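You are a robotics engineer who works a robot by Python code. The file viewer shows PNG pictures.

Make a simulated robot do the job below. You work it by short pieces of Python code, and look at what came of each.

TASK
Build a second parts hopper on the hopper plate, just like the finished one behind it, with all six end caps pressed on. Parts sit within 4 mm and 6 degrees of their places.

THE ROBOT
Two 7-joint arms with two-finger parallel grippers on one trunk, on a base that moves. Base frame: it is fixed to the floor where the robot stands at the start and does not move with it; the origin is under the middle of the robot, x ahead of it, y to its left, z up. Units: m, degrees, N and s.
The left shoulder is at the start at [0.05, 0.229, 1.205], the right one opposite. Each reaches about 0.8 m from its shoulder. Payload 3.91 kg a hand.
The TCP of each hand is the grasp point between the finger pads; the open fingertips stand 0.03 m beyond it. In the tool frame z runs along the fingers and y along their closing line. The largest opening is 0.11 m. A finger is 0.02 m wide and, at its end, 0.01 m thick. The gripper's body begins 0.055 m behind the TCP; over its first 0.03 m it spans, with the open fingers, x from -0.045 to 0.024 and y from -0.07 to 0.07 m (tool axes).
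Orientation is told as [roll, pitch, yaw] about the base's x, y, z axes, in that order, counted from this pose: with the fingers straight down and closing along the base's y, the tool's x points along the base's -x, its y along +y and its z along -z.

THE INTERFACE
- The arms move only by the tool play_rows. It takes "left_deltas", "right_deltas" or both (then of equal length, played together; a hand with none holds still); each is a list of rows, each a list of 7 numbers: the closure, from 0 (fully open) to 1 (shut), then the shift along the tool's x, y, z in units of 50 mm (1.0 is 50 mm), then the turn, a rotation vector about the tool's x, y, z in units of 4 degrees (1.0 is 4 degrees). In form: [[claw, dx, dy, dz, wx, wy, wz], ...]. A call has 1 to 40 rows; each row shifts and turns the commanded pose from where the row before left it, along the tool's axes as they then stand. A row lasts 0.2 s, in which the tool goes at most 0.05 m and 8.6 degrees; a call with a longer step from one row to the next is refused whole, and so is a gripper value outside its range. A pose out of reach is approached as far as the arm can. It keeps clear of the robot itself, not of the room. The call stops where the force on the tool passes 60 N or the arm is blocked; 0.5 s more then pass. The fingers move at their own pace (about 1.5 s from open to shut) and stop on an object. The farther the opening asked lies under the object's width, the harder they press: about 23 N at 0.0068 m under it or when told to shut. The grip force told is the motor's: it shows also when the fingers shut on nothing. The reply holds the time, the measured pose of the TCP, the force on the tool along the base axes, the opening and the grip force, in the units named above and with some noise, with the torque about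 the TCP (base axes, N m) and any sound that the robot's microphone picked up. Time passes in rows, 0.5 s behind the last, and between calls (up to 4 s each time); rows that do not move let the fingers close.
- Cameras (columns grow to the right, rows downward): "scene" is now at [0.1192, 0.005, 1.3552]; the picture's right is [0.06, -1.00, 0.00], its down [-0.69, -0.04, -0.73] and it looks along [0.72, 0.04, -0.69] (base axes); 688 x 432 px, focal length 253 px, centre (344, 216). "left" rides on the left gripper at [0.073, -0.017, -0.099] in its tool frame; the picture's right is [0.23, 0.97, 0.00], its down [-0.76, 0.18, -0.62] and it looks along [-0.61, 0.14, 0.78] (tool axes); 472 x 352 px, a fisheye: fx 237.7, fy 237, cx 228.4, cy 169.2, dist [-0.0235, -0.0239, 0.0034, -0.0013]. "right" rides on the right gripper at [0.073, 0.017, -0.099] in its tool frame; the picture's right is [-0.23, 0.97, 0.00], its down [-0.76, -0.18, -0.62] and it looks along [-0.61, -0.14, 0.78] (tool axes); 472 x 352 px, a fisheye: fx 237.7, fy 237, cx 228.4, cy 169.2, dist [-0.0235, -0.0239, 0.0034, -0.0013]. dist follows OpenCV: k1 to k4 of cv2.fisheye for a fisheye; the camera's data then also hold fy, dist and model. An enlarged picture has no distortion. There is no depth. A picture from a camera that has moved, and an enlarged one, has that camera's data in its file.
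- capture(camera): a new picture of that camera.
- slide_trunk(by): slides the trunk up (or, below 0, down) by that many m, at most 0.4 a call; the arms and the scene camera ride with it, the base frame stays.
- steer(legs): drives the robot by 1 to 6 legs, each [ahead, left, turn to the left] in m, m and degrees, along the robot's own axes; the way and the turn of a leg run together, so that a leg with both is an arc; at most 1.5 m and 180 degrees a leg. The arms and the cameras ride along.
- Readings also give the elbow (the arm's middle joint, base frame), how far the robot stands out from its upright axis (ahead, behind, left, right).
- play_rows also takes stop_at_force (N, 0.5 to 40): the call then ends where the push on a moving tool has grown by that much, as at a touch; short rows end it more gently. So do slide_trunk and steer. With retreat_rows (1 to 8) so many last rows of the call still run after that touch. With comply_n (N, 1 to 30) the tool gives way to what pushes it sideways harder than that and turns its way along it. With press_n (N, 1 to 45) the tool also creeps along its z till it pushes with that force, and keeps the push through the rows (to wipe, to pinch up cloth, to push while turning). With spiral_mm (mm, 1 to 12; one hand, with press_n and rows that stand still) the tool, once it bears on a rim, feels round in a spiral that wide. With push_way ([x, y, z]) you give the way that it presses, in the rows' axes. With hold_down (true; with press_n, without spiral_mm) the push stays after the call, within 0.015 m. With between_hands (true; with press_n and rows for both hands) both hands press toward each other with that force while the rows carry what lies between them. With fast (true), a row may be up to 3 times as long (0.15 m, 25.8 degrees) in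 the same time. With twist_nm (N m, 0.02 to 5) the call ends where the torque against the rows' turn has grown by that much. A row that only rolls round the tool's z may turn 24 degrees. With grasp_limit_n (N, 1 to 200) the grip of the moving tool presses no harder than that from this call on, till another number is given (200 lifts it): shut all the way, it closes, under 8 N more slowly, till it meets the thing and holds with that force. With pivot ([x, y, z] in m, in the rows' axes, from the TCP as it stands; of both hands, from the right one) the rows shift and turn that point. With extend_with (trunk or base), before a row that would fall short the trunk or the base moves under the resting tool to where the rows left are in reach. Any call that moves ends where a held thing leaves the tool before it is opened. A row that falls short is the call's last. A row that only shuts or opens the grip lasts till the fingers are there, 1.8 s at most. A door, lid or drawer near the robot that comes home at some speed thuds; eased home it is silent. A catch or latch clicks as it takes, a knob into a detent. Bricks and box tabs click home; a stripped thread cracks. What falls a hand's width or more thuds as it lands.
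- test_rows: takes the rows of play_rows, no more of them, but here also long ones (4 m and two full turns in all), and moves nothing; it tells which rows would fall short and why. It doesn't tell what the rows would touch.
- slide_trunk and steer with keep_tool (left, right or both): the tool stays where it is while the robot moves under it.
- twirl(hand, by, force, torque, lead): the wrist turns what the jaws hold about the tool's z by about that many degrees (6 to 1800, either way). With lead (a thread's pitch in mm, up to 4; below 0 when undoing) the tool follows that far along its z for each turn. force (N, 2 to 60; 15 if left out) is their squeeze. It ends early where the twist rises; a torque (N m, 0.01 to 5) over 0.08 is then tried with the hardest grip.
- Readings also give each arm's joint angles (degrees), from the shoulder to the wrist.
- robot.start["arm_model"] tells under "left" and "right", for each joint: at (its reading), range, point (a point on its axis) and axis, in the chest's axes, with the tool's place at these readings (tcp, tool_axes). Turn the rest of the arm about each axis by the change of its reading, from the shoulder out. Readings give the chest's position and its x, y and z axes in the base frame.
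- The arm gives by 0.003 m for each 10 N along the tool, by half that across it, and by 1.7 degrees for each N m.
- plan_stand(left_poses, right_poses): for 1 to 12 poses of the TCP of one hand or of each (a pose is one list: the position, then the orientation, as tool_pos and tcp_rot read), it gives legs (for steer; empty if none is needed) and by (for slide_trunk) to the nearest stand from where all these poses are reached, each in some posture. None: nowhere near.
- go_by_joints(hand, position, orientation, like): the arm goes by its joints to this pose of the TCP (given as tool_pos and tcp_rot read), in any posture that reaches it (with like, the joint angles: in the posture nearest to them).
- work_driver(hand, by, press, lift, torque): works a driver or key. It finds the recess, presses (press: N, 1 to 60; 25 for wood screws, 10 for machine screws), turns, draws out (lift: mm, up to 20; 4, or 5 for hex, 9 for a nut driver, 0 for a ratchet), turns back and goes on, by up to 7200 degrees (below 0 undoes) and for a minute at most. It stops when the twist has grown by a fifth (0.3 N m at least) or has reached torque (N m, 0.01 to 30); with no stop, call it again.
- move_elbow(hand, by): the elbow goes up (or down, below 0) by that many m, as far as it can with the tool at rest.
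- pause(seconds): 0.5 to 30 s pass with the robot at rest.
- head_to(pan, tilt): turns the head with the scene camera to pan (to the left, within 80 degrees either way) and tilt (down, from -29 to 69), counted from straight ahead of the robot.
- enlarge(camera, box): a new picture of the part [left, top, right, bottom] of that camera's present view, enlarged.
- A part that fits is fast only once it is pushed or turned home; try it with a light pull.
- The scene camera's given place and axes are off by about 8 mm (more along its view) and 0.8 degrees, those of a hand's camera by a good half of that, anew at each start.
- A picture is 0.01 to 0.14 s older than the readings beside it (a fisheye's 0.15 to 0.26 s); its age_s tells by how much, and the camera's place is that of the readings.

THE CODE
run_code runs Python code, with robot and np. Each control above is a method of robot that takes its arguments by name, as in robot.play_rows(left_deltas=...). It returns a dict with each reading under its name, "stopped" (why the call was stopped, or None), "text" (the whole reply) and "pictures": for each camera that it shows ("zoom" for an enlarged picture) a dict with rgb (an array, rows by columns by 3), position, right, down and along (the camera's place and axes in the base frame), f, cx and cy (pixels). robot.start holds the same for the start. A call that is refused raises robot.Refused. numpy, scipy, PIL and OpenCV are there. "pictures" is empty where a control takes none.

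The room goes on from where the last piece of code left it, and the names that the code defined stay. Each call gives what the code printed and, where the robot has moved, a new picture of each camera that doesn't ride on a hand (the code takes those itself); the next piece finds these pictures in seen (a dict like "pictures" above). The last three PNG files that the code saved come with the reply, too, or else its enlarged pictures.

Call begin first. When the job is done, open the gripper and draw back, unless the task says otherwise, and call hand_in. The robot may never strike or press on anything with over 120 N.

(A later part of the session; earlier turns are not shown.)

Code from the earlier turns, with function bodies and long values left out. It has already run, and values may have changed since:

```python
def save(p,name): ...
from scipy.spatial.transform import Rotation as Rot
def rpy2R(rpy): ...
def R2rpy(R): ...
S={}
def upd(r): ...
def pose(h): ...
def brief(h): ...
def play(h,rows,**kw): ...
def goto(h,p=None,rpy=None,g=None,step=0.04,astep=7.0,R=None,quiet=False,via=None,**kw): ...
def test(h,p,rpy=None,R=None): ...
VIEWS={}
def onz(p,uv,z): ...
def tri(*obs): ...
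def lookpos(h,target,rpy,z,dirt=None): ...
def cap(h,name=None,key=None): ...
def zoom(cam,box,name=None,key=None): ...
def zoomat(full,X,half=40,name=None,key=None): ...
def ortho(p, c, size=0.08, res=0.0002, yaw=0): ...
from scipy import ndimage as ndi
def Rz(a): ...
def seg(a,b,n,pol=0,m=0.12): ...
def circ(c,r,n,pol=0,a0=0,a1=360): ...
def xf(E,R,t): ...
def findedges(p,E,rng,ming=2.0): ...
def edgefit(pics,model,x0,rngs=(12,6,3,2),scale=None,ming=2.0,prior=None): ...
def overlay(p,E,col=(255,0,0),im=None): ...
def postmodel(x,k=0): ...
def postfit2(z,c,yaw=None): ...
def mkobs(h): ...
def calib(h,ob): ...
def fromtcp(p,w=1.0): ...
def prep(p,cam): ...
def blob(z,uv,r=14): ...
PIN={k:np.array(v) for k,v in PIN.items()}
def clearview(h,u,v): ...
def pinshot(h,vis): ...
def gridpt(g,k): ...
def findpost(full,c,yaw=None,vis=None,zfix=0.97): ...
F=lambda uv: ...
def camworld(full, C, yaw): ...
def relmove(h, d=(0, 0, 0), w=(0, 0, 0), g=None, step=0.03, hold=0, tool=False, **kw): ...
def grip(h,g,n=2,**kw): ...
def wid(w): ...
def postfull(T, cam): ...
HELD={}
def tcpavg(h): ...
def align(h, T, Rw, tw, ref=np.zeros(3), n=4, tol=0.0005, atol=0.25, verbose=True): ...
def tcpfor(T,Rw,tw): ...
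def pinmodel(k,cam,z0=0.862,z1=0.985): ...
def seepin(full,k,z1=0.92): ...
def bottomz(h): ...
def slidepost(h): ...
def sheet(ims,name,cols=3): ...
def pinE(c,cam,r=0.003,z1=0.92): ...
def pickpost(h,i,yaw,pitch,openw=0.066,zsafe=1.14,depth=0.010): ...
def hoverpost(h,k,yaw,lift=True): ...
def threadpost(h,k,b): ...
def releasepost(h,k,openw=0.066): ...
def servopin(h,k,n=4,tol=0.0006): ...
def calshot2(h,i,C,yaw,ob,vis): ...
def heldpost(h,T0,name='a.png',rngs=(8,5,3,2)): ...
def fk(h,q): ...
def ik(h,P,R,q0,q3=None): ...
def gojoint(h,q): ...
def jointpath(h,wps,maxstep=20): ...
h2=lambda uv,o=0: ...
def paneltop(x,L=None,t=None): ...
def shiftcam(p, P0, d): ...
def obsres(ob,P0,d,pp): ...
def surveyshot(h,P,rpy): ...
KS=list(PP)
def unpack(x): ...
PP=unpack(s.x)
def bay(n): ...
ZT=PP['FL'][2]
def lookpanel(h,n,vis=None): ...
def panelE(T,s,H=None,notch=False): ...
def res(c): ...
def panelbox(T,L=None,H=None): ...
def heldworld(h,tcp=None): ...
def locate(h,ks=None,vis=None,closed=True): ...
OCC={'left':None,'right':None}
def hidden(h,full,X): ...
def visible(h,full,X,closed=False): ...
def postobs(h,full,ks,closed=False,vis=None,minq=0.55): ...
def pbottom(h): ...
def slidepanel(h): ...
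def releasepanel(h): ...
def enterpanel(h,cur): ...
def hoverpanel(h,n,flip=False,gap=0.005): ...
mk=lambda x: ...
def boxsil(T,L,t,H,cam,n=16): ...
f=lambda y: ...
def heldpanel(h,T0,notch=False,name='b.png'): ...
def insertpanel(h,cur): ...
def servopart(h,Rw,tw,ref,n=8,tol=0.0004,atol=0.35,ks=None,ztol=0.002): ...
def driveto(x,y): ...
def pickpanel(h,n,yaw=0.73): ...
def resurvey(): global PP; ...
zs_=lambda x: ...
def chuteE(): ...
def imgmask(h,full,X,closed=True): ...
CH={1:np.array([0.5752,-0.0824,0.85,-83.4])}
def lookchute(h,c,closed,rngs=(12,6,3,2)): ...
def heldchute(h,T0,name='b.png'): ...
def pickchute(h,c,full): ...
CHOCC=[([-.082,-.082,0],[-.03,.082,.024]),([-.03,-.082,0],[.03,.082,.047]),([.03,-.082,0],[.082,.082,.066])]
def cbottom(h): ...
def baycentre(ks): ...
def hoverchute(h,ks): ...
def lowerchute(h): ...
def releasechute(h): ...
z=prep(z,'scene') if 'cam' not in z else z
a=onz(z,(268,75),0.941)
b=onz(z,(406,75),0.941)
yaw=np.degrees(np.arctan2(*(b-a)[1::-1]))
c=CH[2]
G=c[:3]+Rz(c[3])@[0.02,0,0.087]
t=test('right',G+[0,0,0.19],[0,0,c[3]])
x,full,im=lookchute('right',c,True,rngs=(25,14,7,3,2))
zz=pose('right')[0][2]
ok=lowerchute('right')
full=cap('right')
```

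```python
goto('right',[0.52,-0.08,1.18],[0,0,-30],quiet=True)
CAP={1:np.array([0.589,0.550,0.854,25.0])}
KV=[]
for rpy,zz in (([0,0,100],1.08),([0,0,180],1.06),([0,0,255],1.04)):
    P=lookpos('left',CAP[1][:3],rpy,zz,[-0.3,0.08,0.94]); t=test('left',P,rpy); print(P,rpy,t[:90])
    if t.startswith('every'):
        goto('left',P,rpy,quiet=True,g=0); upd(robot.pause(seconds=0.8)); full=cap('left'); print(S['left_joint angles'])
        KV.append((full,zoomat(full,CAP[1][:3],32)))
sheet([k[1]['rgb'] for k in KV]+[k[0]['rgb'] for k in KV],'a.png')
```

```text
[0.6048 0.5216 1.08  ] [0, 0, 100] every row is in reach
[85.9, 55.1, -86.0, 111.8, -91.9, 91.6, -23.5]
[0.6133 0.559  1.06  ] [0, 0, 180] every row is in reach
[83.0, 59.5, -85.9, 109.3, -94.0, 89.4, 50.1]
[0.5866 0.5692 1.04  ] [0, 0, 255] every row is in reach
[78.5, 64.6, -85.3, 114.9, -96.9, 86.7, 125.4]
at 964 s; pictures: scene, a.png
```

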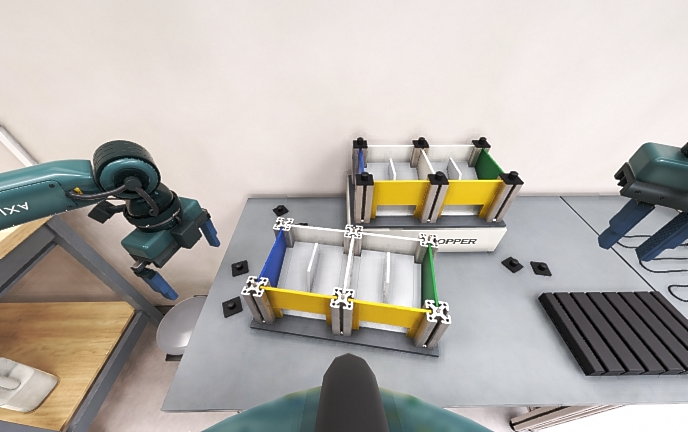

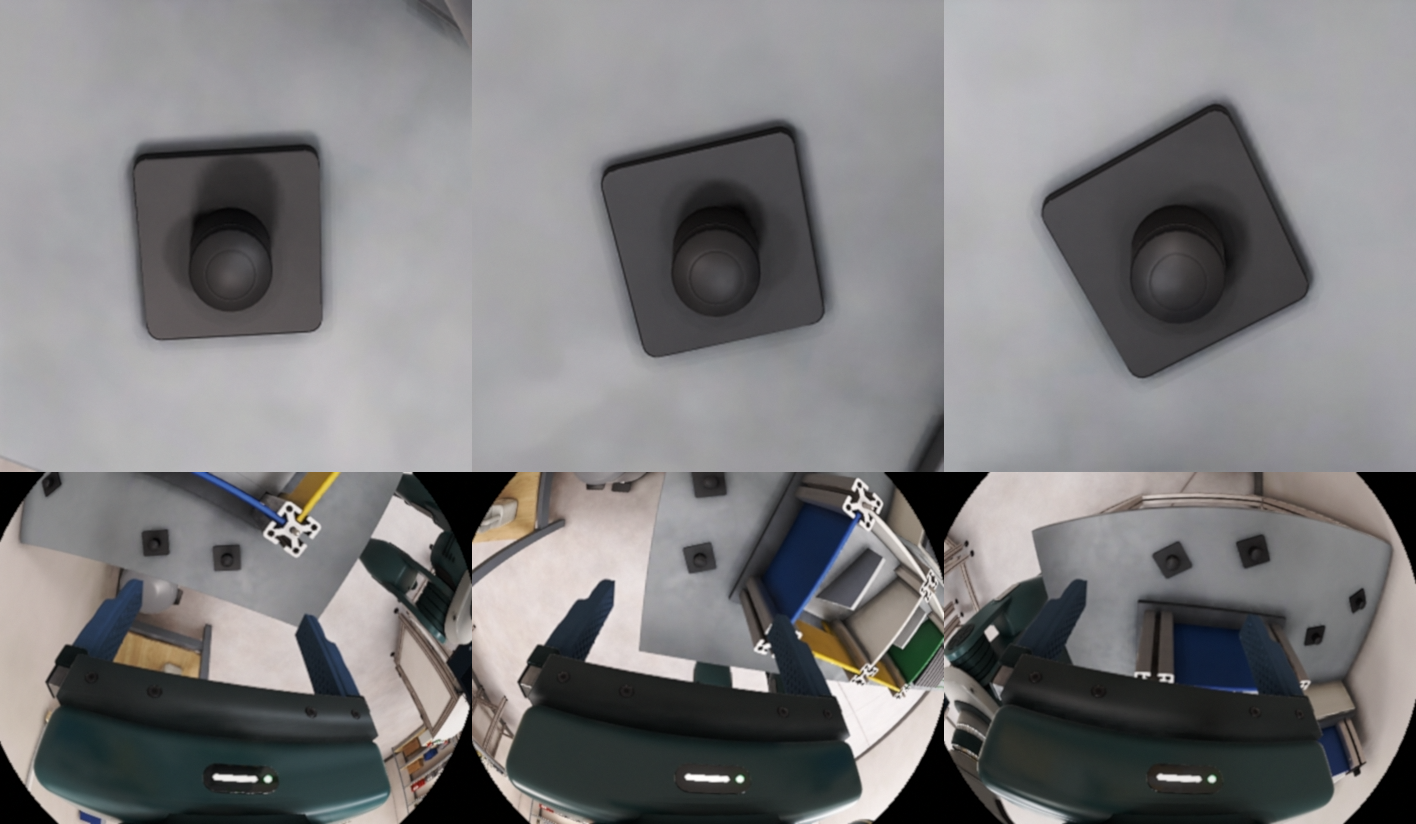

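```python
KD=dict(W=0.040,th=0.004,r=0.009,hk=0.016)
def capE(T,cam,W=None,th=None,r=None,hk=None,knob=True,cam0=None):
    W=W or KD['W']; th=th or KD['th']; r=r or KD['r']; hk=hk or KD['hk']
    R,t=T; c=R.T@(cam-t) if cam0 is None else cam0; E=[]
    for k in range(4):
        Rk=Rz(90*k); near=(Rk.T@c)[0]>W/2
        E.append(xf(seg([W/2,-W/2,0 if near else th],[W/2,W/2,0 if near else th],14,-1,0.12),Rk,np.zeros(3)))
    if knob:
        a=np.degrees(np.arctan2(-c[1],-c[0]))
        E.append(circ([0,0,hk],r,16,0,a-80,a+80)); E.append(circ([0,0,th],r,8,0,a+110,a+250))
    return xf(np.vstack(E),R,t)
def capguess(z,c):
    res=0.0003; o=ortho(z,[c[0],c[1],0.853],0.09,res).astype(float).mean(2); n=o.shape[0]
    m=(o<0.5*(np.median(o)+np.percentile(o,8)))&(o>3); m=ndi.binary_opening(m,iterations=2); lab,k=ndi.label(m)
    best=min(range(1,k+1),key=lambda i:abs((lab==i).sum()*res*res-0.0017)+0.02*res*np.hypot(*(np.array(ndi.center_of_mass(lab==i))-n/2)))
    ii,jj=np.nonzero(ndi.binary_fill_holes(lab==best)); x=-(ii-(n-1)/2)*res; y=-(jj-(n-1)/2)*res; w=(x-x.mean())+1j*(y-y.mean())
    return np.array([c[0]+x.mean(),c[1]+y.mean(),np.degrees(np.angle(-(w**4).sum()))/4])
for full,z in KV:
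    g=capguess(z,CAP[1]); c0=Rz(g[2]).T@(z['position']-[g[0],g[1],0.85])
    f=lambda x:capE((Rz(x[2]),np.array([x[0],x[1],0.85])),z['position'],x[3],0.004,x[4],x[5],cam0=c0)
    x,q=edgefit([z],lambda x,k:f(x),list(g)+[0.04,0.0088,0.016],rngs=(8,4,2),ming=1.0); print(g,x[:3],x[3:]*1000,q)
    im=overlay(z,f(x))
print('dome ring centre',tri((KV[0][1],(231,274)),(KV[1][1],(716-472,277)),(KV[2][1],(1177-944,281))))
print('knob rim centre',tri((KV[0][1],(230.5,269.5)),(KV[1][1],(716-472,271.5)),(KV[2][1],(1177.5-944,276))))
save(dict(rgb=im),'a.png')
```

```text
[ 0.591   0.5483 25.9789] [ 0.5902  0.5493 26.344 ] [40.0707  8.9715 17.4447] {'inl': 0.81, 'med': 0.21}
[ 0.5913  0.5486 26.045 ] [ 0.591   0.549  26.2104] [41.2031  8.7457 19.9286] {'inl': 0.65, 'med': 0.25}
[ 0.5893  0.5502 26.292 ] [ 0.5888  0.5498 26.1779] [39.9206  8.9516 17.5275] {'inl': 1.0, 'med': 0.12}
dome ring centre (array([0.5894, 0.5492, 0.8683]), [0.0007, 0.0007, 0.0008])
knob rim centre (array([0.5896, 0.5492, 0.8657]), [0.0007, 0.0007, 0.0008])
at 964 s; pictures: a.png
```

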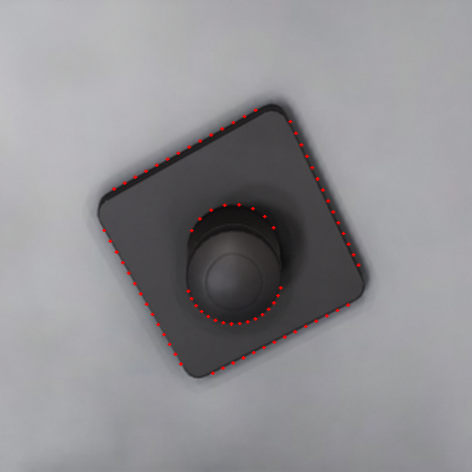

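```python
KD.update(hk=0.0175)
def lookcap(h,c,vis=None):
    full=cap(h); d=np.linalg.norm(c[:3]-full['position']); z=zoomat(full,c[:3],int(np.clip(237*0.042/d,26,70)))
    g=capguess(z,c); c0=Rz(g[2]).T@(z['position']-[g[0],g[1],0.85])
    f=lambda x:capE((Rz(x[2]),np.array([x[0],x[1],0.85])),z['position'],cam0=c0)
    x,q=edgefit([z],lambda x,k:f(x),g,rngs=(8,4,2),ming=1.0); print('  cap',x,q)
    if vis is not None: vis+=[full['rgb'],overlay(z,f(x))]
    return np.array([x[0],x[1],0.85,x[2]]),full,q
def heldcap(h,T0,name='b.png',vis=None):
    full=cap(h); P,R=full['tcp']; Rp=R@T0[0]; tp=P+R@T0[1]; z=zoomat(full,tp,55)
    c0=Rp.T@(z['position']-tp)
    def mk(x): 
        Rr=Rp@Rot.from_rotvec(x[3:]).as_matrix(); piv=np.array([0,0,0.011]); return Rr,tp+Rp@(x[:3]+piv)-Rr@piv
    E0=capE((Rp,tp),None,cam0=c0); 
    o=R.T@(z['position']-P); d=(E0[:,:3]-P)@R-o; m=np.ones(len(E0),bool)
    for s in(1,-1):
      for lo,hi in (([-.0115,.008,-.06],[.0115,.0205,.0305]),([-.0125,.008,-.06],[.0125,.027,.012])):
        lo=np.array(lo);hi=np.array(hi)
        if s<0: lo[1],hi[1]=-hi[1],-lo[1]
        t1=(lo-o)/d;t2=(hi-o)/d; tn=np.minimum(t1,t2).max(1); tf=np.maximum(t1,t2).min(1); m&=~((tn<tf)&(tn<1))
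    x,q=edgefit([z],lambda x,k:capE(mk(x),None,cam0=c0)[m],np.zeros(6),rngs=(12,6,3,2),ming=1.0,prior=lambda x:np.r_[x[2]/0.0002,x[3:5]/np.radians(0.5)])
    Rw,tw=mk(x); T=(R.T@Rw,R.T@(tw-P))
    print('held cap: bottom centre in tool mm',T[1]*1000,'axis in tool deg',np.degrees(T[0][:2,2]),'dev',np.degrees(x[3:]),q)
    ims=[full['rgb'],overlay(z,capE((Rw,tw),None,cam0=c0)[m])]
    if name: sheet((vis or [])+ims,name,4)
    return T
def pickcap(h,i,yaw,pitch=0,zsafe=1.06):
    c=CAP[i].copy(); c[2]=0.85; R=rpy2R([0,pitch,yaw]); 
    G=c[:3]+[0,0,0.0055]-0.03*R[:,2]
    P0=np.r_[G[:2],zsafe]; t=test(h,P0,R=R); print(t[:200]); assert t.startswith('every')
    goto(h,P0,R=R,g=wid(0.03),quiet=True); t=test(h,G,R=R); print(t[:200]); assert t.startswith('every')
    r=goto(h,G+[0,0,0.075],R=R,quiet=True,step=0.012,stop_at_force=5); assert not r['stopped']; relmove(h,hold=2)
    vis=[]; c,full,q=lookcap(h,c,vis); assert q['inl']>0.5 and np.linalg.norm(c[:2]-CAP[i][:2])<0.012; CAP[i]=c
    G=c[:3]+[0,0,0.0055]-0.03*R[:,2]; P,Rt=full['tcp']; w=np.degrees(Rot.from_matrix(R@Rt.T).as_rotvec())
    r=relmove(h,G+[0,0,0.022]-P,w if np.linalg.norm(w)>0.4 else (0,0,0),step=0.008,stop_at_force=4); assert not r['stopped']
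    for it in range(3):
        relmove(h,hold=2); P,Rt=cap(h)['tcp']; tip=P+0.03*Rt[:,2]
        c2,full,q=lookcap(h,c); 
        if q['inl']<0.4 or np.linalg.norm(c2[:2]-c[:2])>0.003: c2=c
        e=c2[:2]-tip[:2]; print('  e',e*1000)
        if np.linalg.norm(e)<0.0007 or it==2: break
        relmove(h,[0.8*e[0],0.8*e[1],0])
    r=relmove(h,[0,0,0.859-tip[2]],step=0.003,stop_at_force=3); brief(h); assert not r['stopped']
    r=relmove(h,[0,0,-0.008],step=0.0006,stop_at_force=2.5); brief(h); assert r['stopped']
    relmove(h,[0,0,0.0008],hold=1)
    grip(h,1.0,1); upd(robot.pause(seconds=0.5)); brief(h)
    P,Rt=cap(h)['tcp']; T0=(Rt.T@Rz(c[3]),Rt.T@(c[:3]-P))
    relmove(h,[0,0,0.03],step=0.006,hold=3); brief(h)
    HELD[h]=heldcap(h,T0,vis=vis)
CAP[1]=np.array([0.5895,0.5494,0.85,26.2])
pickcap('left',1,258,zsafe=1.04)
```

```text
every row is in reach
every row is in reach
  cap [ 0.5893  0.5497 26.0509] {'inl': 0.94, 'med': 0.16}
  cap [0.5892 0.5353 2.3492] {'inl': 0.16, 'med': 0.52}
  e [-0.4194  0.694 ]
  cap [0.5894 0.5353 3.1664] {'inl': 0.15, 'med': 0.71}
  e [-0.5331  0.5892]
  cap [0.5888 0.5351 1.0075] {'inl': 0.14, 'med': 1.21}
  e [-0.3248  0.0478]
left t 977.3 p [0.5898, 0.5507, 0.8882] r [-0.4, -0.1, -102.0] F [-0.2, -0.2, -0.8] T [-0.01, -0.02, 0.01] w 0.0295 gf 0.1 stop None
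left t 980.2 p [0.5888, 0.5517, 0.8833] r [-0.4, -0.1, -102.0] F [0.4, -0.7, 0.5] T [0.01, 0.01, -0.01] w 0.0295 gf 0.2 stop stopped in row 12 (left hand): the force on the tool changed by as much as was asked; the commanded pose now lies on the row's line, as far along as the tool got
left t 981.4 p [0.5892, 0.5506, 0.8837] r [-0.4, -0.1, -102.0] F [0.3, 0.7, -0.2] T [0.01, 0.03, 0.03] w 0.0169 gf 23.4 stop None
left t 981.9 p [0.5891, 0.5505, 0.8837] r [-0.4, -0.1, -102.0] F [-0.3, 0.0, -0.1] T [-0.01, 0.01, -0.04] w 0.0169 gf 23.4 stop None
left t 983.8 p [0.5888, 0.552, 0.9143] r [-0.4, -0.1, -102.0] F [-0.3, -0.3, -0.8] T [0.03, 0.0, -0.01] w 0.0169 gf 23.0 stop None
held cap: bottom centre in tool mm [-2.1206 -0.4706 35.6333] axis in tool deg [-0.0548 -0.2362] dev [ 0.0148  0.0908 -0.2235] {'inl': 0.95, 'med': 0.14}
at 984 s; pictures: scene, b.png
```

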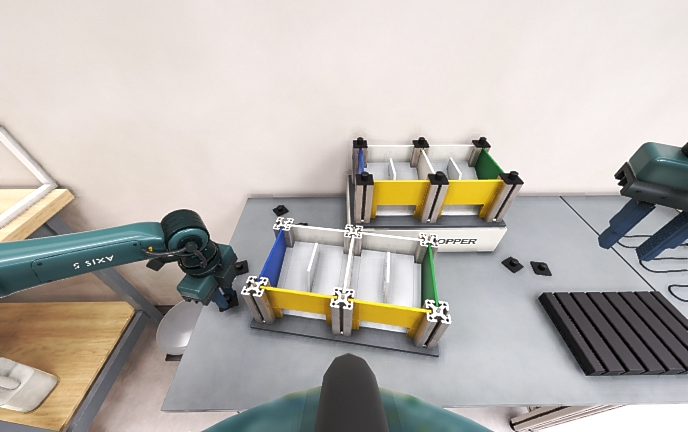

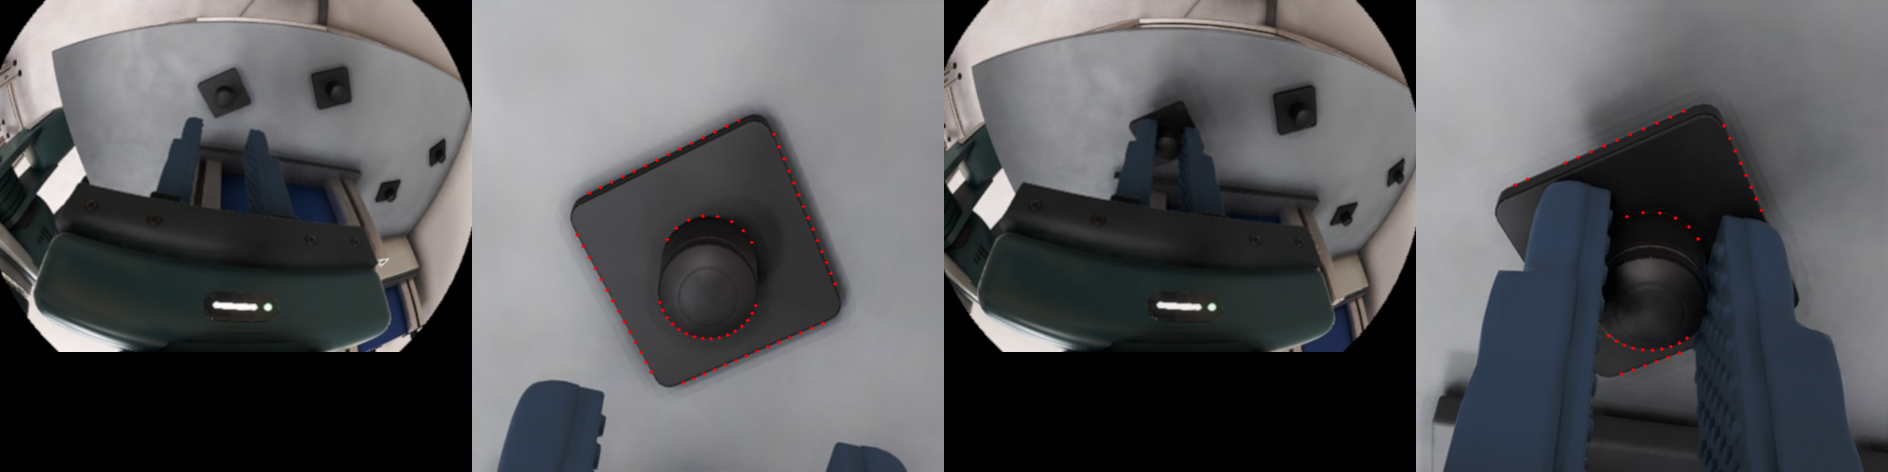

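```python
def fingermask(h,full,X,w):
    P,R=full['tcp']; o=R.T@(full['position']-P); d=(X-P)@R-o; m=np.ones(len(X),bool)
    for s in(1,-1):
      for lo,hi in (([-.012,w/2-.001,-.06],[.012,w/2+.012,.032]),([-.013,w/2-.001,-.06],[.013,w/2+.019,.013])):
        lo=np.array(lo);hi=np.array(hi)
        if s<0: lo[1],hi[1]=-hi[1],-lo[1]
        t1=(lo-o)/d;t2=(hi-o)/d; tn=np.minimum(t1,t2).max(1); tf=np.maximum(t1,t2).min(1); m&=~((tn<tf)&(tn<1))
    return m
CAPOCC=[([-.0215,-.0215,-.001],[.0215,.0215,.005]),([-.01,-.01,0],[.01,.01,.021])]
dm=np.mean([PP[k][:2]-PIN[k][:2] for k in KS],0); print(dm*1000)
PINOFF={k:PIN[k][:2]+dm*0.7-PP[k][:2] for k in KS}; print({k:np.round(v*1000,2) for k,v in PINOFF.items()})
def servocap(h,k,Rw,zb,n=5,tol=0.0005):
    for i in range(n+1):
        full=cap(h); P,R=full['tcp']; Rc,tc=heldworld(h,full['tcp'])
        z=zoomat(full,PP[k][:3],50); E0=postmodel(PP[k])
        m=~hidden(h,full,E0[:,:3])&fingermask(h,full,E0[:,:3],0.017)&(np.linalg.norm(E0[:,:2]-PP[k][:2],axis=1)>0.005)
        x,q=edgefit([z],lambda x,_:postmodel([x[0],x[1],ZT,PP[k][3]])[m],PP[k][:2],rngs=(10,5,3,2),ming=5,prior=lambda x:(x-PP[k][:2])/0.003)
        good=q['inl']>0.4 and m.sum()>18 and np.linalg.norm(x-PP[k][:2])<0.003
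        tgt=(x if good else PP[k][:2])+PINOFF[k]
        e=np.r_[tgt,zb]-tc; w=np.degrees(Rot.from_matrix(Rw@Rc.T).as_rotvec())
        print('  e',np.round(e*1000,2),'deg',np.round(w,2),'post dev',np.round((x-PP[k][:2])*1000,2),q,m.sum())
        big=abs(w)>0.5
        if i==n or (np.hypot(*e[:2])<tol and abs(e[2])<0.002 and not big.any()): break
        w=np.radians(w*big*0.8); g=0.9 if np.linalg.norm(e[:2])>0.002 else 0.7
        d=np.r_[g*e[:2],e[2] if abs(e[2])>0.0012 else 0]-(Rot.from_rotvec(w).as_matrix()-np.eye(3))@(tc-P)
        relmove(h,d,np.degrees(w),hold=3)
    return tc,e,[full['rgb'],overlay(z,postmodel([x[0],x[1],ZT,PP[k][3]])[m])]
def handyaw(h): 
    return S[h+'_tcp_rot'][2]
def hovercap(h,k,handyaw_wish):
    OCC[h]=CAPOCC; T=HELD[h]
    cands=[Rz(PP[k][3]+90*j) for j in range(4)]
    Rw=min(cands,key=lambda Rw:abs((R2rpy(Rw@T[0].T)[2]-handyaw_wish+180)%360-180))
    tw=np.r_[PP[k][:2]+PINOFF[k],ZT+0.045]; P,R=tcpfor(T,Rw,tw); t=test(h,P,R=R); print(P,R2rpy(R),t[:200]); assert t.startswith('every')
    goto(h,P,R=R,step=0.025,astep=6,quiet=True); relmove(h,hold=2)
    tc,e,i1=servocap(h,k,Rw,ZT+0.045,n=1)
    tc,e,i2=servocap(h,k,Rw,ZT+0.024)
    sheet(i1+i2,'a.png',4); return tc,e
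relmove('left',[0,0.01,1.035-cbottom('left')],step=0.02)
tc,e=hovercap('left','FL',225)
```

```text
[-0.1357 -0.0144]
{'FL': array([-0.76,  0.37]), 'FM': array([-0.5 , -0.65]), 'FR': array([ 0.63, -0.76]), 'BL': array([-0.14,  1.16]), 'BM': array([-0.19, -0.31]), 'BR': array([1.22, 0.22])}
[0.5673 0.4608 1.063 ] [  -0.2362   -0.0548 -136.0807] every row is in reach
  e [-0.61  1.17 -0.11] deg [0.02 0.46 0.01] post dev [-0.09  0.54] {'inl': 0.76, 'med': 0.27} 75
  e [-0.68  0.05 -0.48] deg [0.06 0.41 0.03] post dev [ 0.1  -0.16] {'inl': 0.85, 'med': 0.39} 75
  e [ -0.7    0.06 -21.48] deg [0.06 0.41 0.03] post dev [ 0.09 -0.16] {'inl': 0.8, 'med': 0.35} 75
  e [0.5  0.54 0.2 ] deg [-0.    0.43  0.04] post dev [0.06 1.38] {'inl': 0.9, 'med': 0.1} 42
  e [0.31 0.42 0.05] deg [-0.    0.43  0.05] post dev [-0.12  1.22] {'inl': 0.86, 'med': 0.1} 42
  e [ 0.17 -0.76 -0.57] deg [0.07 0.38 0.04] post dev [-0.52 -0.09] {'inl': 0.9, 'med': 0.2} 42
  e [ 0.17 -0.83 -0.62] deg [0.07 0.38 0.04] post dev [-0.53 -0.2 ] {'inl': 0.88, 'med': 0.2} 42
  e [-0.67  0.62  0.45] deg [0.07 0.41 0.03] post dev [-1.09  0.63] {'inl': 0.88, 'med': 0.15} 43
at 994 s; pictures: scene, a.png
```

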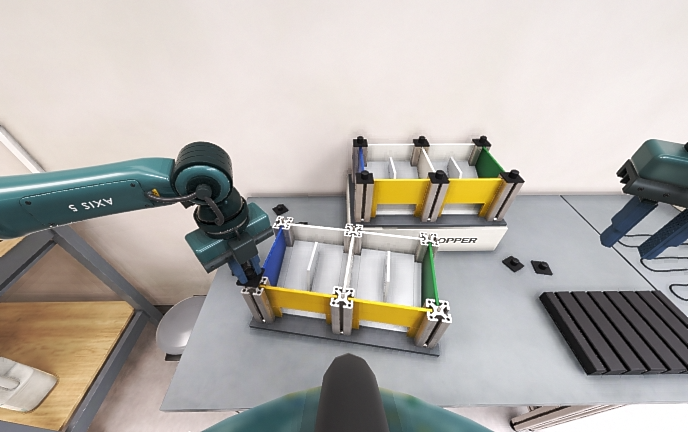

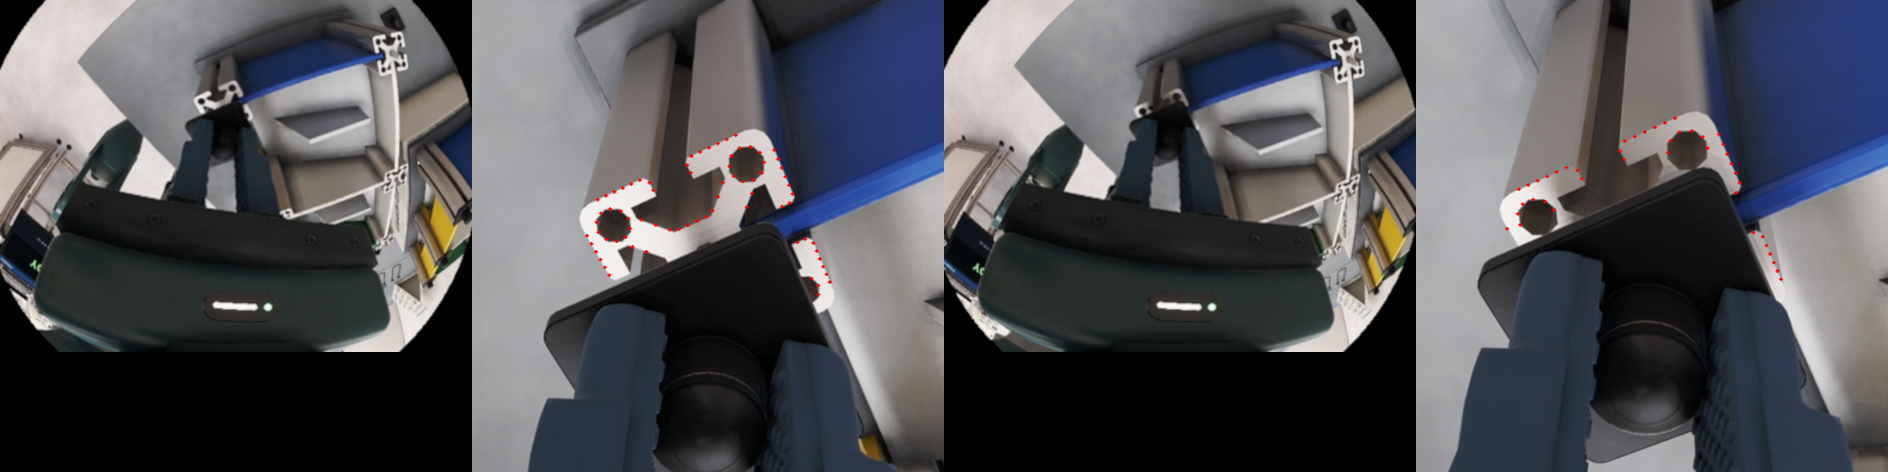

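```python
def extra(r):
    std=('t:','left_','right_','trunk travel','robot x','stands out','chest ','head pan','left joints allow','right joints allow')
    for l in r['text'].split('\n'):
        if not l.startswith(std): print('   >>',l)
h='left'
r=relmove(h,[0.5*e[0],0.5*e[1],-0.008],step=0.002,stop_at_force=3); brief(h)
r=relmove(h,[0,0,-0.019],step=0.0007,stop_at_force=3); brief(h); extra(r); print(heldworld(h)[1]-PP['FL'][:3])
sc=cap('scene'); z=zoomat(sc,PP['FL'][:3],36); full=cap(h)
sheet([z['rgb'],zoomat(full,PP['FL'][:3],55)['rgb']],'a.png')
```

```text
left t 995.0 p [0.5662, 0.4613, 1.0334] r [0.1, 0.2, -136.1] F [-0.5, 0.3, 0.2] T [-0.02, 0.0, -0.01] w 0.0169 gf 22.5 stop None
left t 1000.4 p [0.5654, 0.4607, 1.018] r [0.1, 0.2, -136.1] F [0.0, 0.1, 0.5] T [-0.01, -0.02, -0.01] w 0.0169 gf 22.7 stop stopped in row 24 (left hand): the force on the tool changed by as much as was asked; the commanded pose now lies on the row's line, as far along as the tool got
   >> stopped in row 24 (left hand): the force on the tool changed by as much as was asked; the commanded pose now lies on the row's line, as far along as the tool got
[-0.0024  0.0003  0.0001]
at 1000 s; pictures: scene, a.png
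```

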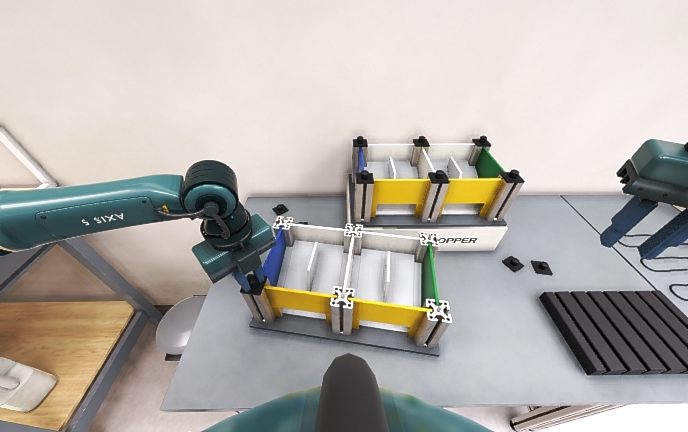

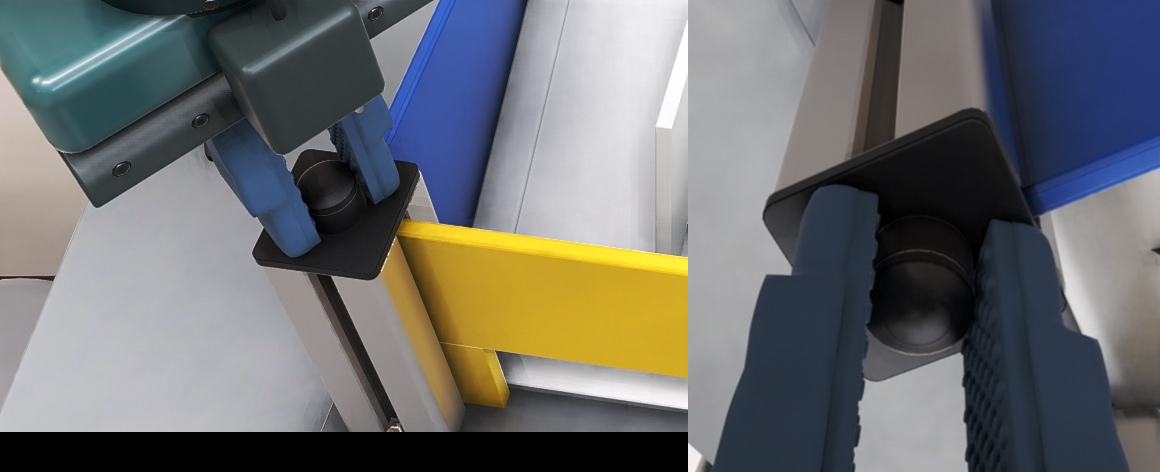

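```python
r=play(h,[[1,0,0,0,0,0,0]]*8,press_n=20); brief(h); extra(r); print(heldworld(h)[1]-PP['FL'][:3])
r=upd(robot.pause(seconds=0.5)); brief(h); extra(r)
```

```text
left t 1002.2 p [0.5661, 0.4616, 1.0164] r [0.1, 0.4, -136.1] F [-2.2, 3.3, 20.5] T [0.1, 0.16, 0.01] w 0.0169 gf 22.6 stop None
   >> heard: snap
[-0.0016  0.0013 -0.0015]
left t 1002.7 p [0.5661, 0.4616, 1.0164] r [0.1, 0.4, -136.1] F [-1.8, 3.1, 20.6] T [0.12, 0.15, -0.03] w 0.0169 gf 23.2 stop None
at 1003 s; pictures: scene
```

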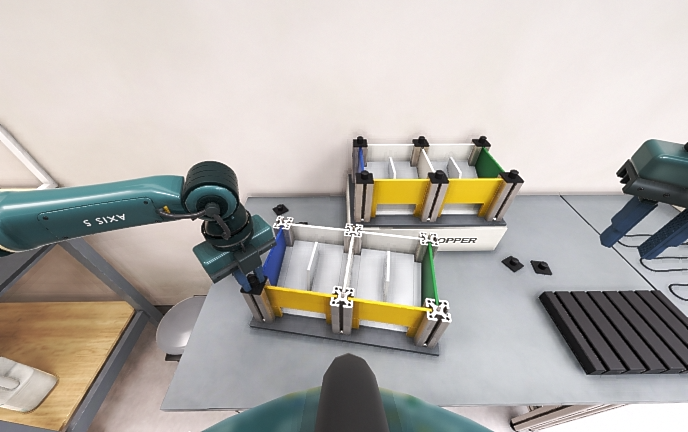

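```python
for i in range(14):
    fz=S[h+'_contact_force'][2]
    if fz<-3: break
    r=relmove(h,[0,0,0.0015 if fz>6 else 0.0005],hold=2); print(S[h+'_tool_pos'],S[h+'_contact_force']); extra(r)
    if heldworld(h)[1][2]>ZT+0.0035: break
r=relmove(h,[0,0,-0.0007],hold=2); brief(h)
grip(h,wid(0.034),1); OCC[h]=None
relmove(h,[0,0,0.06],step=0.015,hold=2)
sc=cap('scene'); z=zoomat(sc,PP['FL'][:3],36); full=cap(h)
sheet([z['rgb'],zoomat(full,PP['FL'][:3],55)['rgb']],'a.png')
```

```text
[0.5661, 0.4616, 1.0164] [-1.2, 2.5, 15.4]
[0.5661, 0.4616, 1.0164] [-1.3, 2.8, 13.5]
[0.5662, 0.4616, 1.0164] [-0.9, 1.9, 8.2]
[0.5661, 0.4616, 1.0164] [-0.4, 0.5, 6.3]
[0.566, 0.4614, 1.0166] [0.3, 0.3, 4.8]
[0.5661, 0.4614, 1.0166] [-0.1, 0.3, 2.4]
[0.5661, 0.4614, 1.0166] [0.2, 1.1, 1.9]
[0.5661, 0.4614, 1.0167] [0.2, -0.1, -0.3]
[0.5661, 0.4614, 1.0167] [-0.3, -0.2, -0.5]
[0.5661, 0.4614, 1.0167] [-0.4, -0.3, -2.4]
[0.5661, 0.4614, 1.0167] [0.9, -0.2, -3.8]
left t 1011.1 p [0.5661, 0.4614, 1.0167] r [0.0, 0.2, -136.1] F [-0.1, -0.5, -3.1] T [0.02, 0.01, -0.01] w 0.0169 gf 22.5 stop None
left t 1011.9 p [0.5662, 0.461, 1.0169] r [0.0, 0.2, -136.1] F [0.8, 0.9, -0.2] T [-0.01, 0.03, -0.02] w 0.034 gf 0.1 stop None
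at 1013 s; pictures: scene, a.png
```

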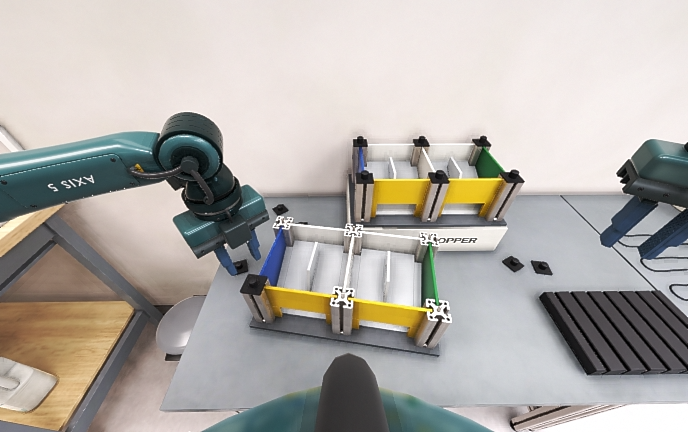

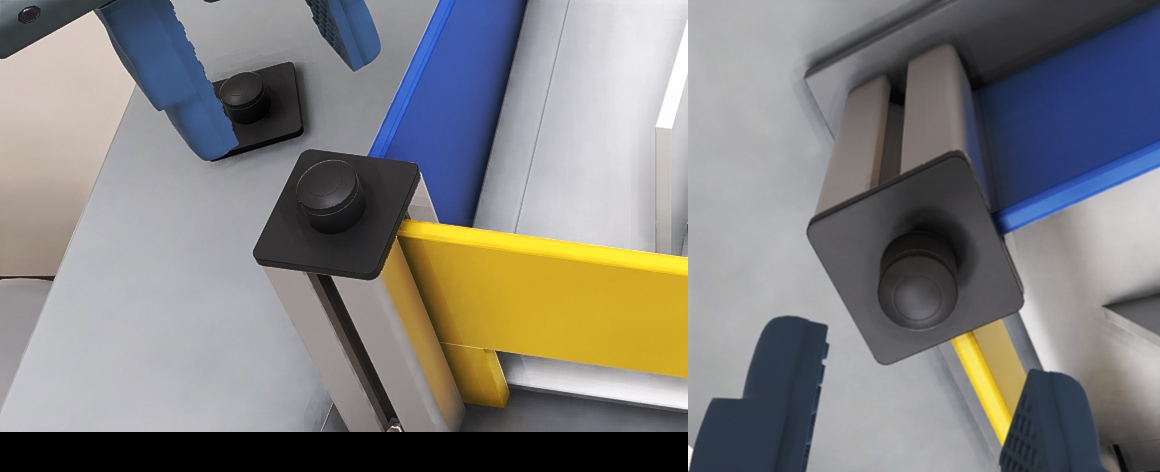

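```python
def pickcap(h,i,yaw,pitch=0,zsafe=1.06):
    c=CAP[i].copy(); c[2]=0.85; R=rpy2R([0,pitch,yaw]); 
    G=c[:3]+[0,0,0.0055]-0.03*R[:,2]
    P0=np.r_[G[:2],zsafe]; t=test(h,P0,R=R); print(t[:200]); assert t.startswith('every')
    goto(h,P0,R=R,g=wid(0.03),quiet=True); t=test(h,G,R=R); print(t[:200]); assert t.startswith('every')
    r=goto(h,G+[0,0,0.075],R=R,quiet=True,step=0.012,stop_at_force=5); assert not r['stopped']; relmove(h,hold=2)
    vis=[]; c,full,q=lookcap(h,c,vis); sheet(vis,'b.png'); assert q['inl']>0.5 and np.linalg.norm(c[:2]-CAP[i][:2])<0.015; CAP[i]=c
    G=c[:3]+[0,0,0.0055]-0.03*R[:,2]; P,Rt=full['tcp']; w=np.degrees(Rot.from_matrix(R@Rt.T).as_rotvec())
    r=relmove(h,G+[0,0,0.022]-P,w if np.linalg.norm(w)>0.4 else (0,0,0),step=0.008,stop_at_force=4); assert not r['stopped']
    for it in range(2):
        relmove(h,hold=2); P,Rt=cap(h)['tcp']; tip=P+0.03*Rt[:,2]
        e=c[:2]-tip[:2]; print('  e',e*1000)
        if np.linalg.norm(e)<0.001 or it==1: break
        relmove(h,[0.7*e[0],0.7*e[1],0])
    r=relmove(h,[0,0,0.859-tip[2]],step=0.003,stop_at_force=3); assert not r['stopped']
    r=relmove(h,[0,0,-0.009],step=0.0006,stop_at_force=2.5); print('  touch',S[h+'_tool_pos']); assert r['stopped']
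    relmove(h,[0,0,0.0008],hold=1)
    grip(h,1.0,1); upd(robot.pause(seconds=0.5))
    P,Rt=cap(h)['tcp']; T0=(Rt.T@Rz(c[3]),Rt.T@(c[:3]-P))
    relmove(h,[0,0,0.03],step=0.006,hold=3); brief(h)
    HELD[h]=heldcap(h,T0,vis=vis)
def seatcap(h,k,e):
    r=relmove(h,[0.5*e[0],0.5*e[1],-0.008],step=0.002,stop_at_force=3); assert not r['stopped']
    r=relmove(h,[0,0,-0.021],step=0.0007,stop_at_force=3); brief(h); d=heldworld(h)[1]-PP[k][:3]; print('  cap rel post',d*1000)
    if d[2]>0.003 or not r['stopped']: return False
    r=play(h,[[1,0,0,0,0,0,0]]*8,press_n=20); brief(h); extra(r); snap='snap' in r['text']; print('  cap rel post',(heldworld(h)[1]-PP[k][:3])*1000)
    z0=S[h+'_tool_pos'][2]; log=[]
    for i in range(14):
        fz=S[h+'_contact_force'][2]
        if fz<-2.5: break
        r=relmove(h,[0,0,0.002 if fz>9 else 0.0008],hold=2); log.append((S[h+'_tool_pos'][2],S[h+'_contact_force'][2])); extra(r)
        if S[h+'_tool_pos'][2]>z0+0.003: break
    print('  pull',log)
    held=S[h+'_tool_pos'][2]<z0+0.002 and S[h+'_contact_force'][2]<-2
    relmove(h,[0,0,-0.0008],hold=1)
    if not(snap and held): return False
    grip(h,wid(0.034),1); OCC[h]=None
    relmove(h,[0,0,0.06],step=0.015,hold=2)
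    full=cap(h); save(zoomat(full,PP[k][:3],55),'c.png')
    return True
sc=cap('scene')
for i,uv in ((2,(239,268)),(4,(280,210)),(5,(513,264)),(6,(541,268))):
    CAP[i]=np.r_[onz(sc,uv,0.856)[:2],0.85,0]; print(i,CAP[i])
CAP[3]=np.array([0.853,0.419,0.85,0])
pickcap('left',2,230,zsafe=1.08)
relmove('left',[0,0,1.04-cbottom('left')],step=0.02)
tc,e=hovercap('left','FM',140)
print(seatcap('left','FM',e))
```

```text
2 [0.6927 0.5622 0.85   0.    ]
4 [0.9191 0.4968 0.85   0.    ]
5 [ 0.7064 -0.1604  0.85    0.    ]
6 [ 0.6938 -0.2277  0.85    0.    ]
every row is in reach
every row is in reach
  cap [ 0.7029  0.5653 26.8051] {'inl': 0.24, 'med': 0.67}
Traceback (most recent call last):
  File "code98", line 46, in <module>
    pickcap('left',2,230,zsafe=1.08)
    ~~~~~~~^^^^^^^^^^^^^^^^^^^^^^^^^
  File "code98", line 8, in pickcap
    vis=[]; c,full,q=lookcap(h,c,vis); sheet(vis,'b.png'); assert q['inl']>0.5 and np.linalg.norm(c[:2]-CAP[i][:2])<0.015; CAP[i]=c
                                                                  ^^^^^^^^^^^^^^^^^^^^^^^^^^^^^^^^^^^^^^^^^^^^^^^^^^^^^^^
AssertionError
at 1021 s; pictures: scene, b.png
```

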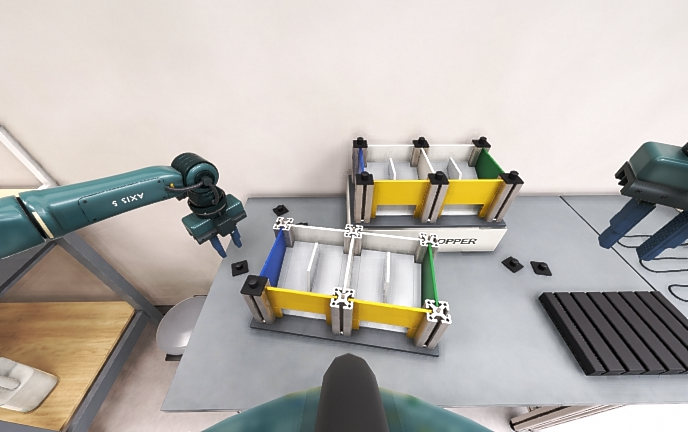

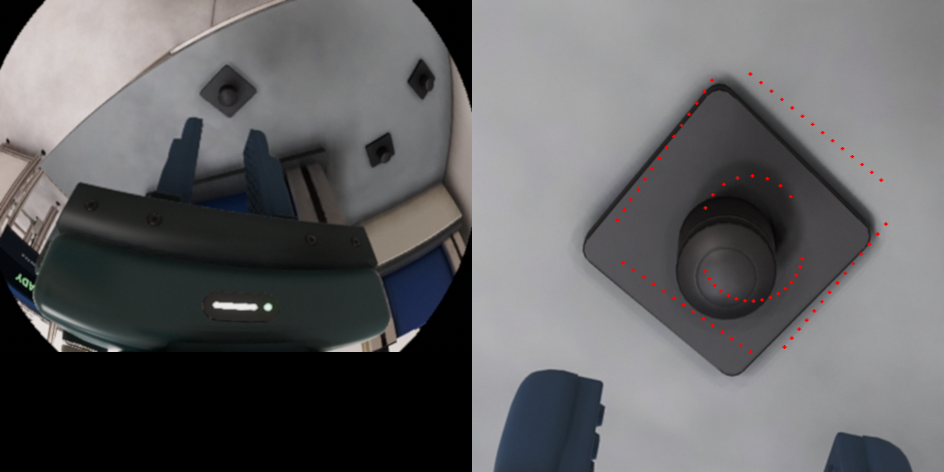

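```python
def capguesses(z,c):
    res=0.0003; o=ortho(z,[c[0],c[1],0.853],0.09,res).astype(float).mean(2); n=o.shape[0]; v=o[o>5]; out=[]
    lo,hi=np.percentile(v,10),np.percentile(v,70)
    for f in (0.35,0.5,0.65):
        m=(o<lo+f*(hi-lo))&(o>5); m=ndi.binary_opening(ndi.binary_fill_holes(m),iterations=2); lab,k=ndi.label(m)
        if k==0: continue
        best=min(range(1,k+1),key=lambda i:abs((lab==i).sum()*res*res-0.0017)+0.02*res*np.hypot(*(np.array(ndi.center_of_mass(lab==i))-n/2)))
        ii,jj=np.nonzero(lab==best); x=-(ii-(n-1)/2)*res; y=-(jj-(n-1)/2)*res; w=(x-x.mean())+1j*(y-y.mean())
        out.append(np.array([c[0]+x.mean(),c[1]+y.mean(),np.degrees(np.angle(-(w**4).sum()))/4]))
    return out
def lookcap(h,c,vis=None):
    full=cap(h); d=np.linalg.norm(c[:3]-full['position']); z=zoomat(full,c[:3],int(np.clip(237*0.042/d,26,70))); best=None
    for g in capguesses(z,c):
        c0=Rz(g[2]).T@(z['position']-[g[0],g[1],0.85])
        f=lambda x,c0=c0:capE((Rz(x[2]),np.array([x[0],x[1],0.85])),z['position'],cam0=c0)
        x,q=edgefit([z],lambda x,k:f(x),g,rngs=(8,4,2),ming=1.0)
        if best is None or q['inl']>best[1]['inl']: best=(x,q,f)
    x,q,f=best; print('  cap',x,q)
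    if vis is not None: vis+=[full['rgb'],overlay(z,f(x))]
    return np.array([x[0],x[1],0.85,x[2]]),full,q
c,full,q=lookcap('left',CAP[2]); CAP[2]=c
for i in (3,4):
    c,full,q=lookcap('left',CAP[i]); 
    if q['inl']>0.5: CAP[i]=c
pickcap('left',2,230,zsafe=0.98)
relmove('left',[0,0,1.04-cbottom('left')],step=0.02)
tc,e=hovercap('left','FM',140)
print(seatcap('left','FM',e))
```

```text
cap [ 0.6973  0.5642 21.1835] {'inl': 0.95, 'med': 0.35}
  cap [0.8441 0.4196 9.5372] {'inl': 0.84, 'med': 0.09}
  cap [ 0.9254  0.4988 38.0289] {'inl': 0.9, 'med': 0.11}
every row is in reach
every row is in reach
  cap [ 0.698   0.5638 21.1809] {'inl': 1.0, 'med': 0.08}
  e [ 0.7677 -1.4981]
  e [-0.1565 -0.2311]
  touch [0.6985, 0.5633, 0.8846]
left t 1033.9 p [0.6978, 0.5625, 0.8848] r [-0.3, -0.1, -129.9] F [-0.2, 0.5, -0.7] T [-0.01, 0.02, 0.01] w 0.0169 gf 23.3 stop None
left t 1036.3 p [0.6969, 0.564, 0.9141] r [-0.3, 0.0, -129.8] F [-0.1, -0.1, 0.2] T [-0.03, -0.02, 0.01] w 0.0169 gf 22.9 stop None
held cap: bottom centre in tool mm [ 0.1461 -0.2382 34.5698] axis in tool deg [-0.5886 -0.2741] dev [ 0.3176 -0.4941  0.2106] {'inl': 1.02, 'med': 0.15}
[0.5404 0.2909 1.062 ] [ -0.2741  -0.5886 110.1501] every row is in reach
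  e [ 1.43 -1.41 -1.06] deg [-0.2   0.1   0.44] post dev [ 0.17 -0.22] {'inl': 0.8, 'med': 0.36} 84
  e [-0.42 -0.16 -0.73] deg [-0.23  0.05  0.38] post dev [ 0.09 -0.1 ] {'inl': 0.84, 'med': 0.2} 75
  e [ -0.42  -0.16 -21.73] deg [-0.23  0.05  0.38] post dev [ 0.09 -0.09] {'inl': 0.84, 'med': 0.19} 75
  e [ 0.6   0.08 -0.63] deg [-0.17  0.01  0.35] post dev [ 0.64 -0.89] {'inl': 0.95, 'med': 0.15} 44
  e [-0.34 -0.26  0.13] deg [-0.15  0.07  0.3 ] post dev [ 0.1  -1.22] {'inl': 0.86, 'med': 0.22} 42
left t 1053.9 p [0.5396, 0.2906, 1.0177] r [-0.4, -0.7, 109.9] F [-0.3, -0.3, 0.8] T [-0.02, -0.02, -0.04] w 0.0169 gf 23.2 stop stopped in row 28 (left hand): the force on the tool changed by as much as was asked; the commanded pose now lies on the row's line, as far along as the tool got
  cap rel post [-1.2093 -0.8483  0.9152]
left t 1055.7 p [0.5396, 0.2906, 1.0172] r [-0.4, -0.4, 109.6] F [-0.3, 1.3, 19.0] T [-0.04, 0.13, -0.05] w 0.0169 gf 22.8 stop None
   >> heard: snap
  cap rel post [-1.1464 -1.0207  0.4142]
  pull [(1.0173, 12.5), (1.0173, 10.0), (1.0175, 5.8), (1.0175, 5.3), (1.0175, 2.4), (1.0175, 2.1), (1.0175, -0.5), (1.0175, -2.4), (1.0175, -6.0)]
left t 1063.4 p [0.54, 0.2916, 1.0176] r [-0.2, -0.6, 109.7] F [0.2, -0.3, -0.6] T [0.0, 0.02, 0.0] w 0.0338 gf 0.1 stop None
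True
at 1065 s; pictures: scene, b.png, a.png, c.png
```

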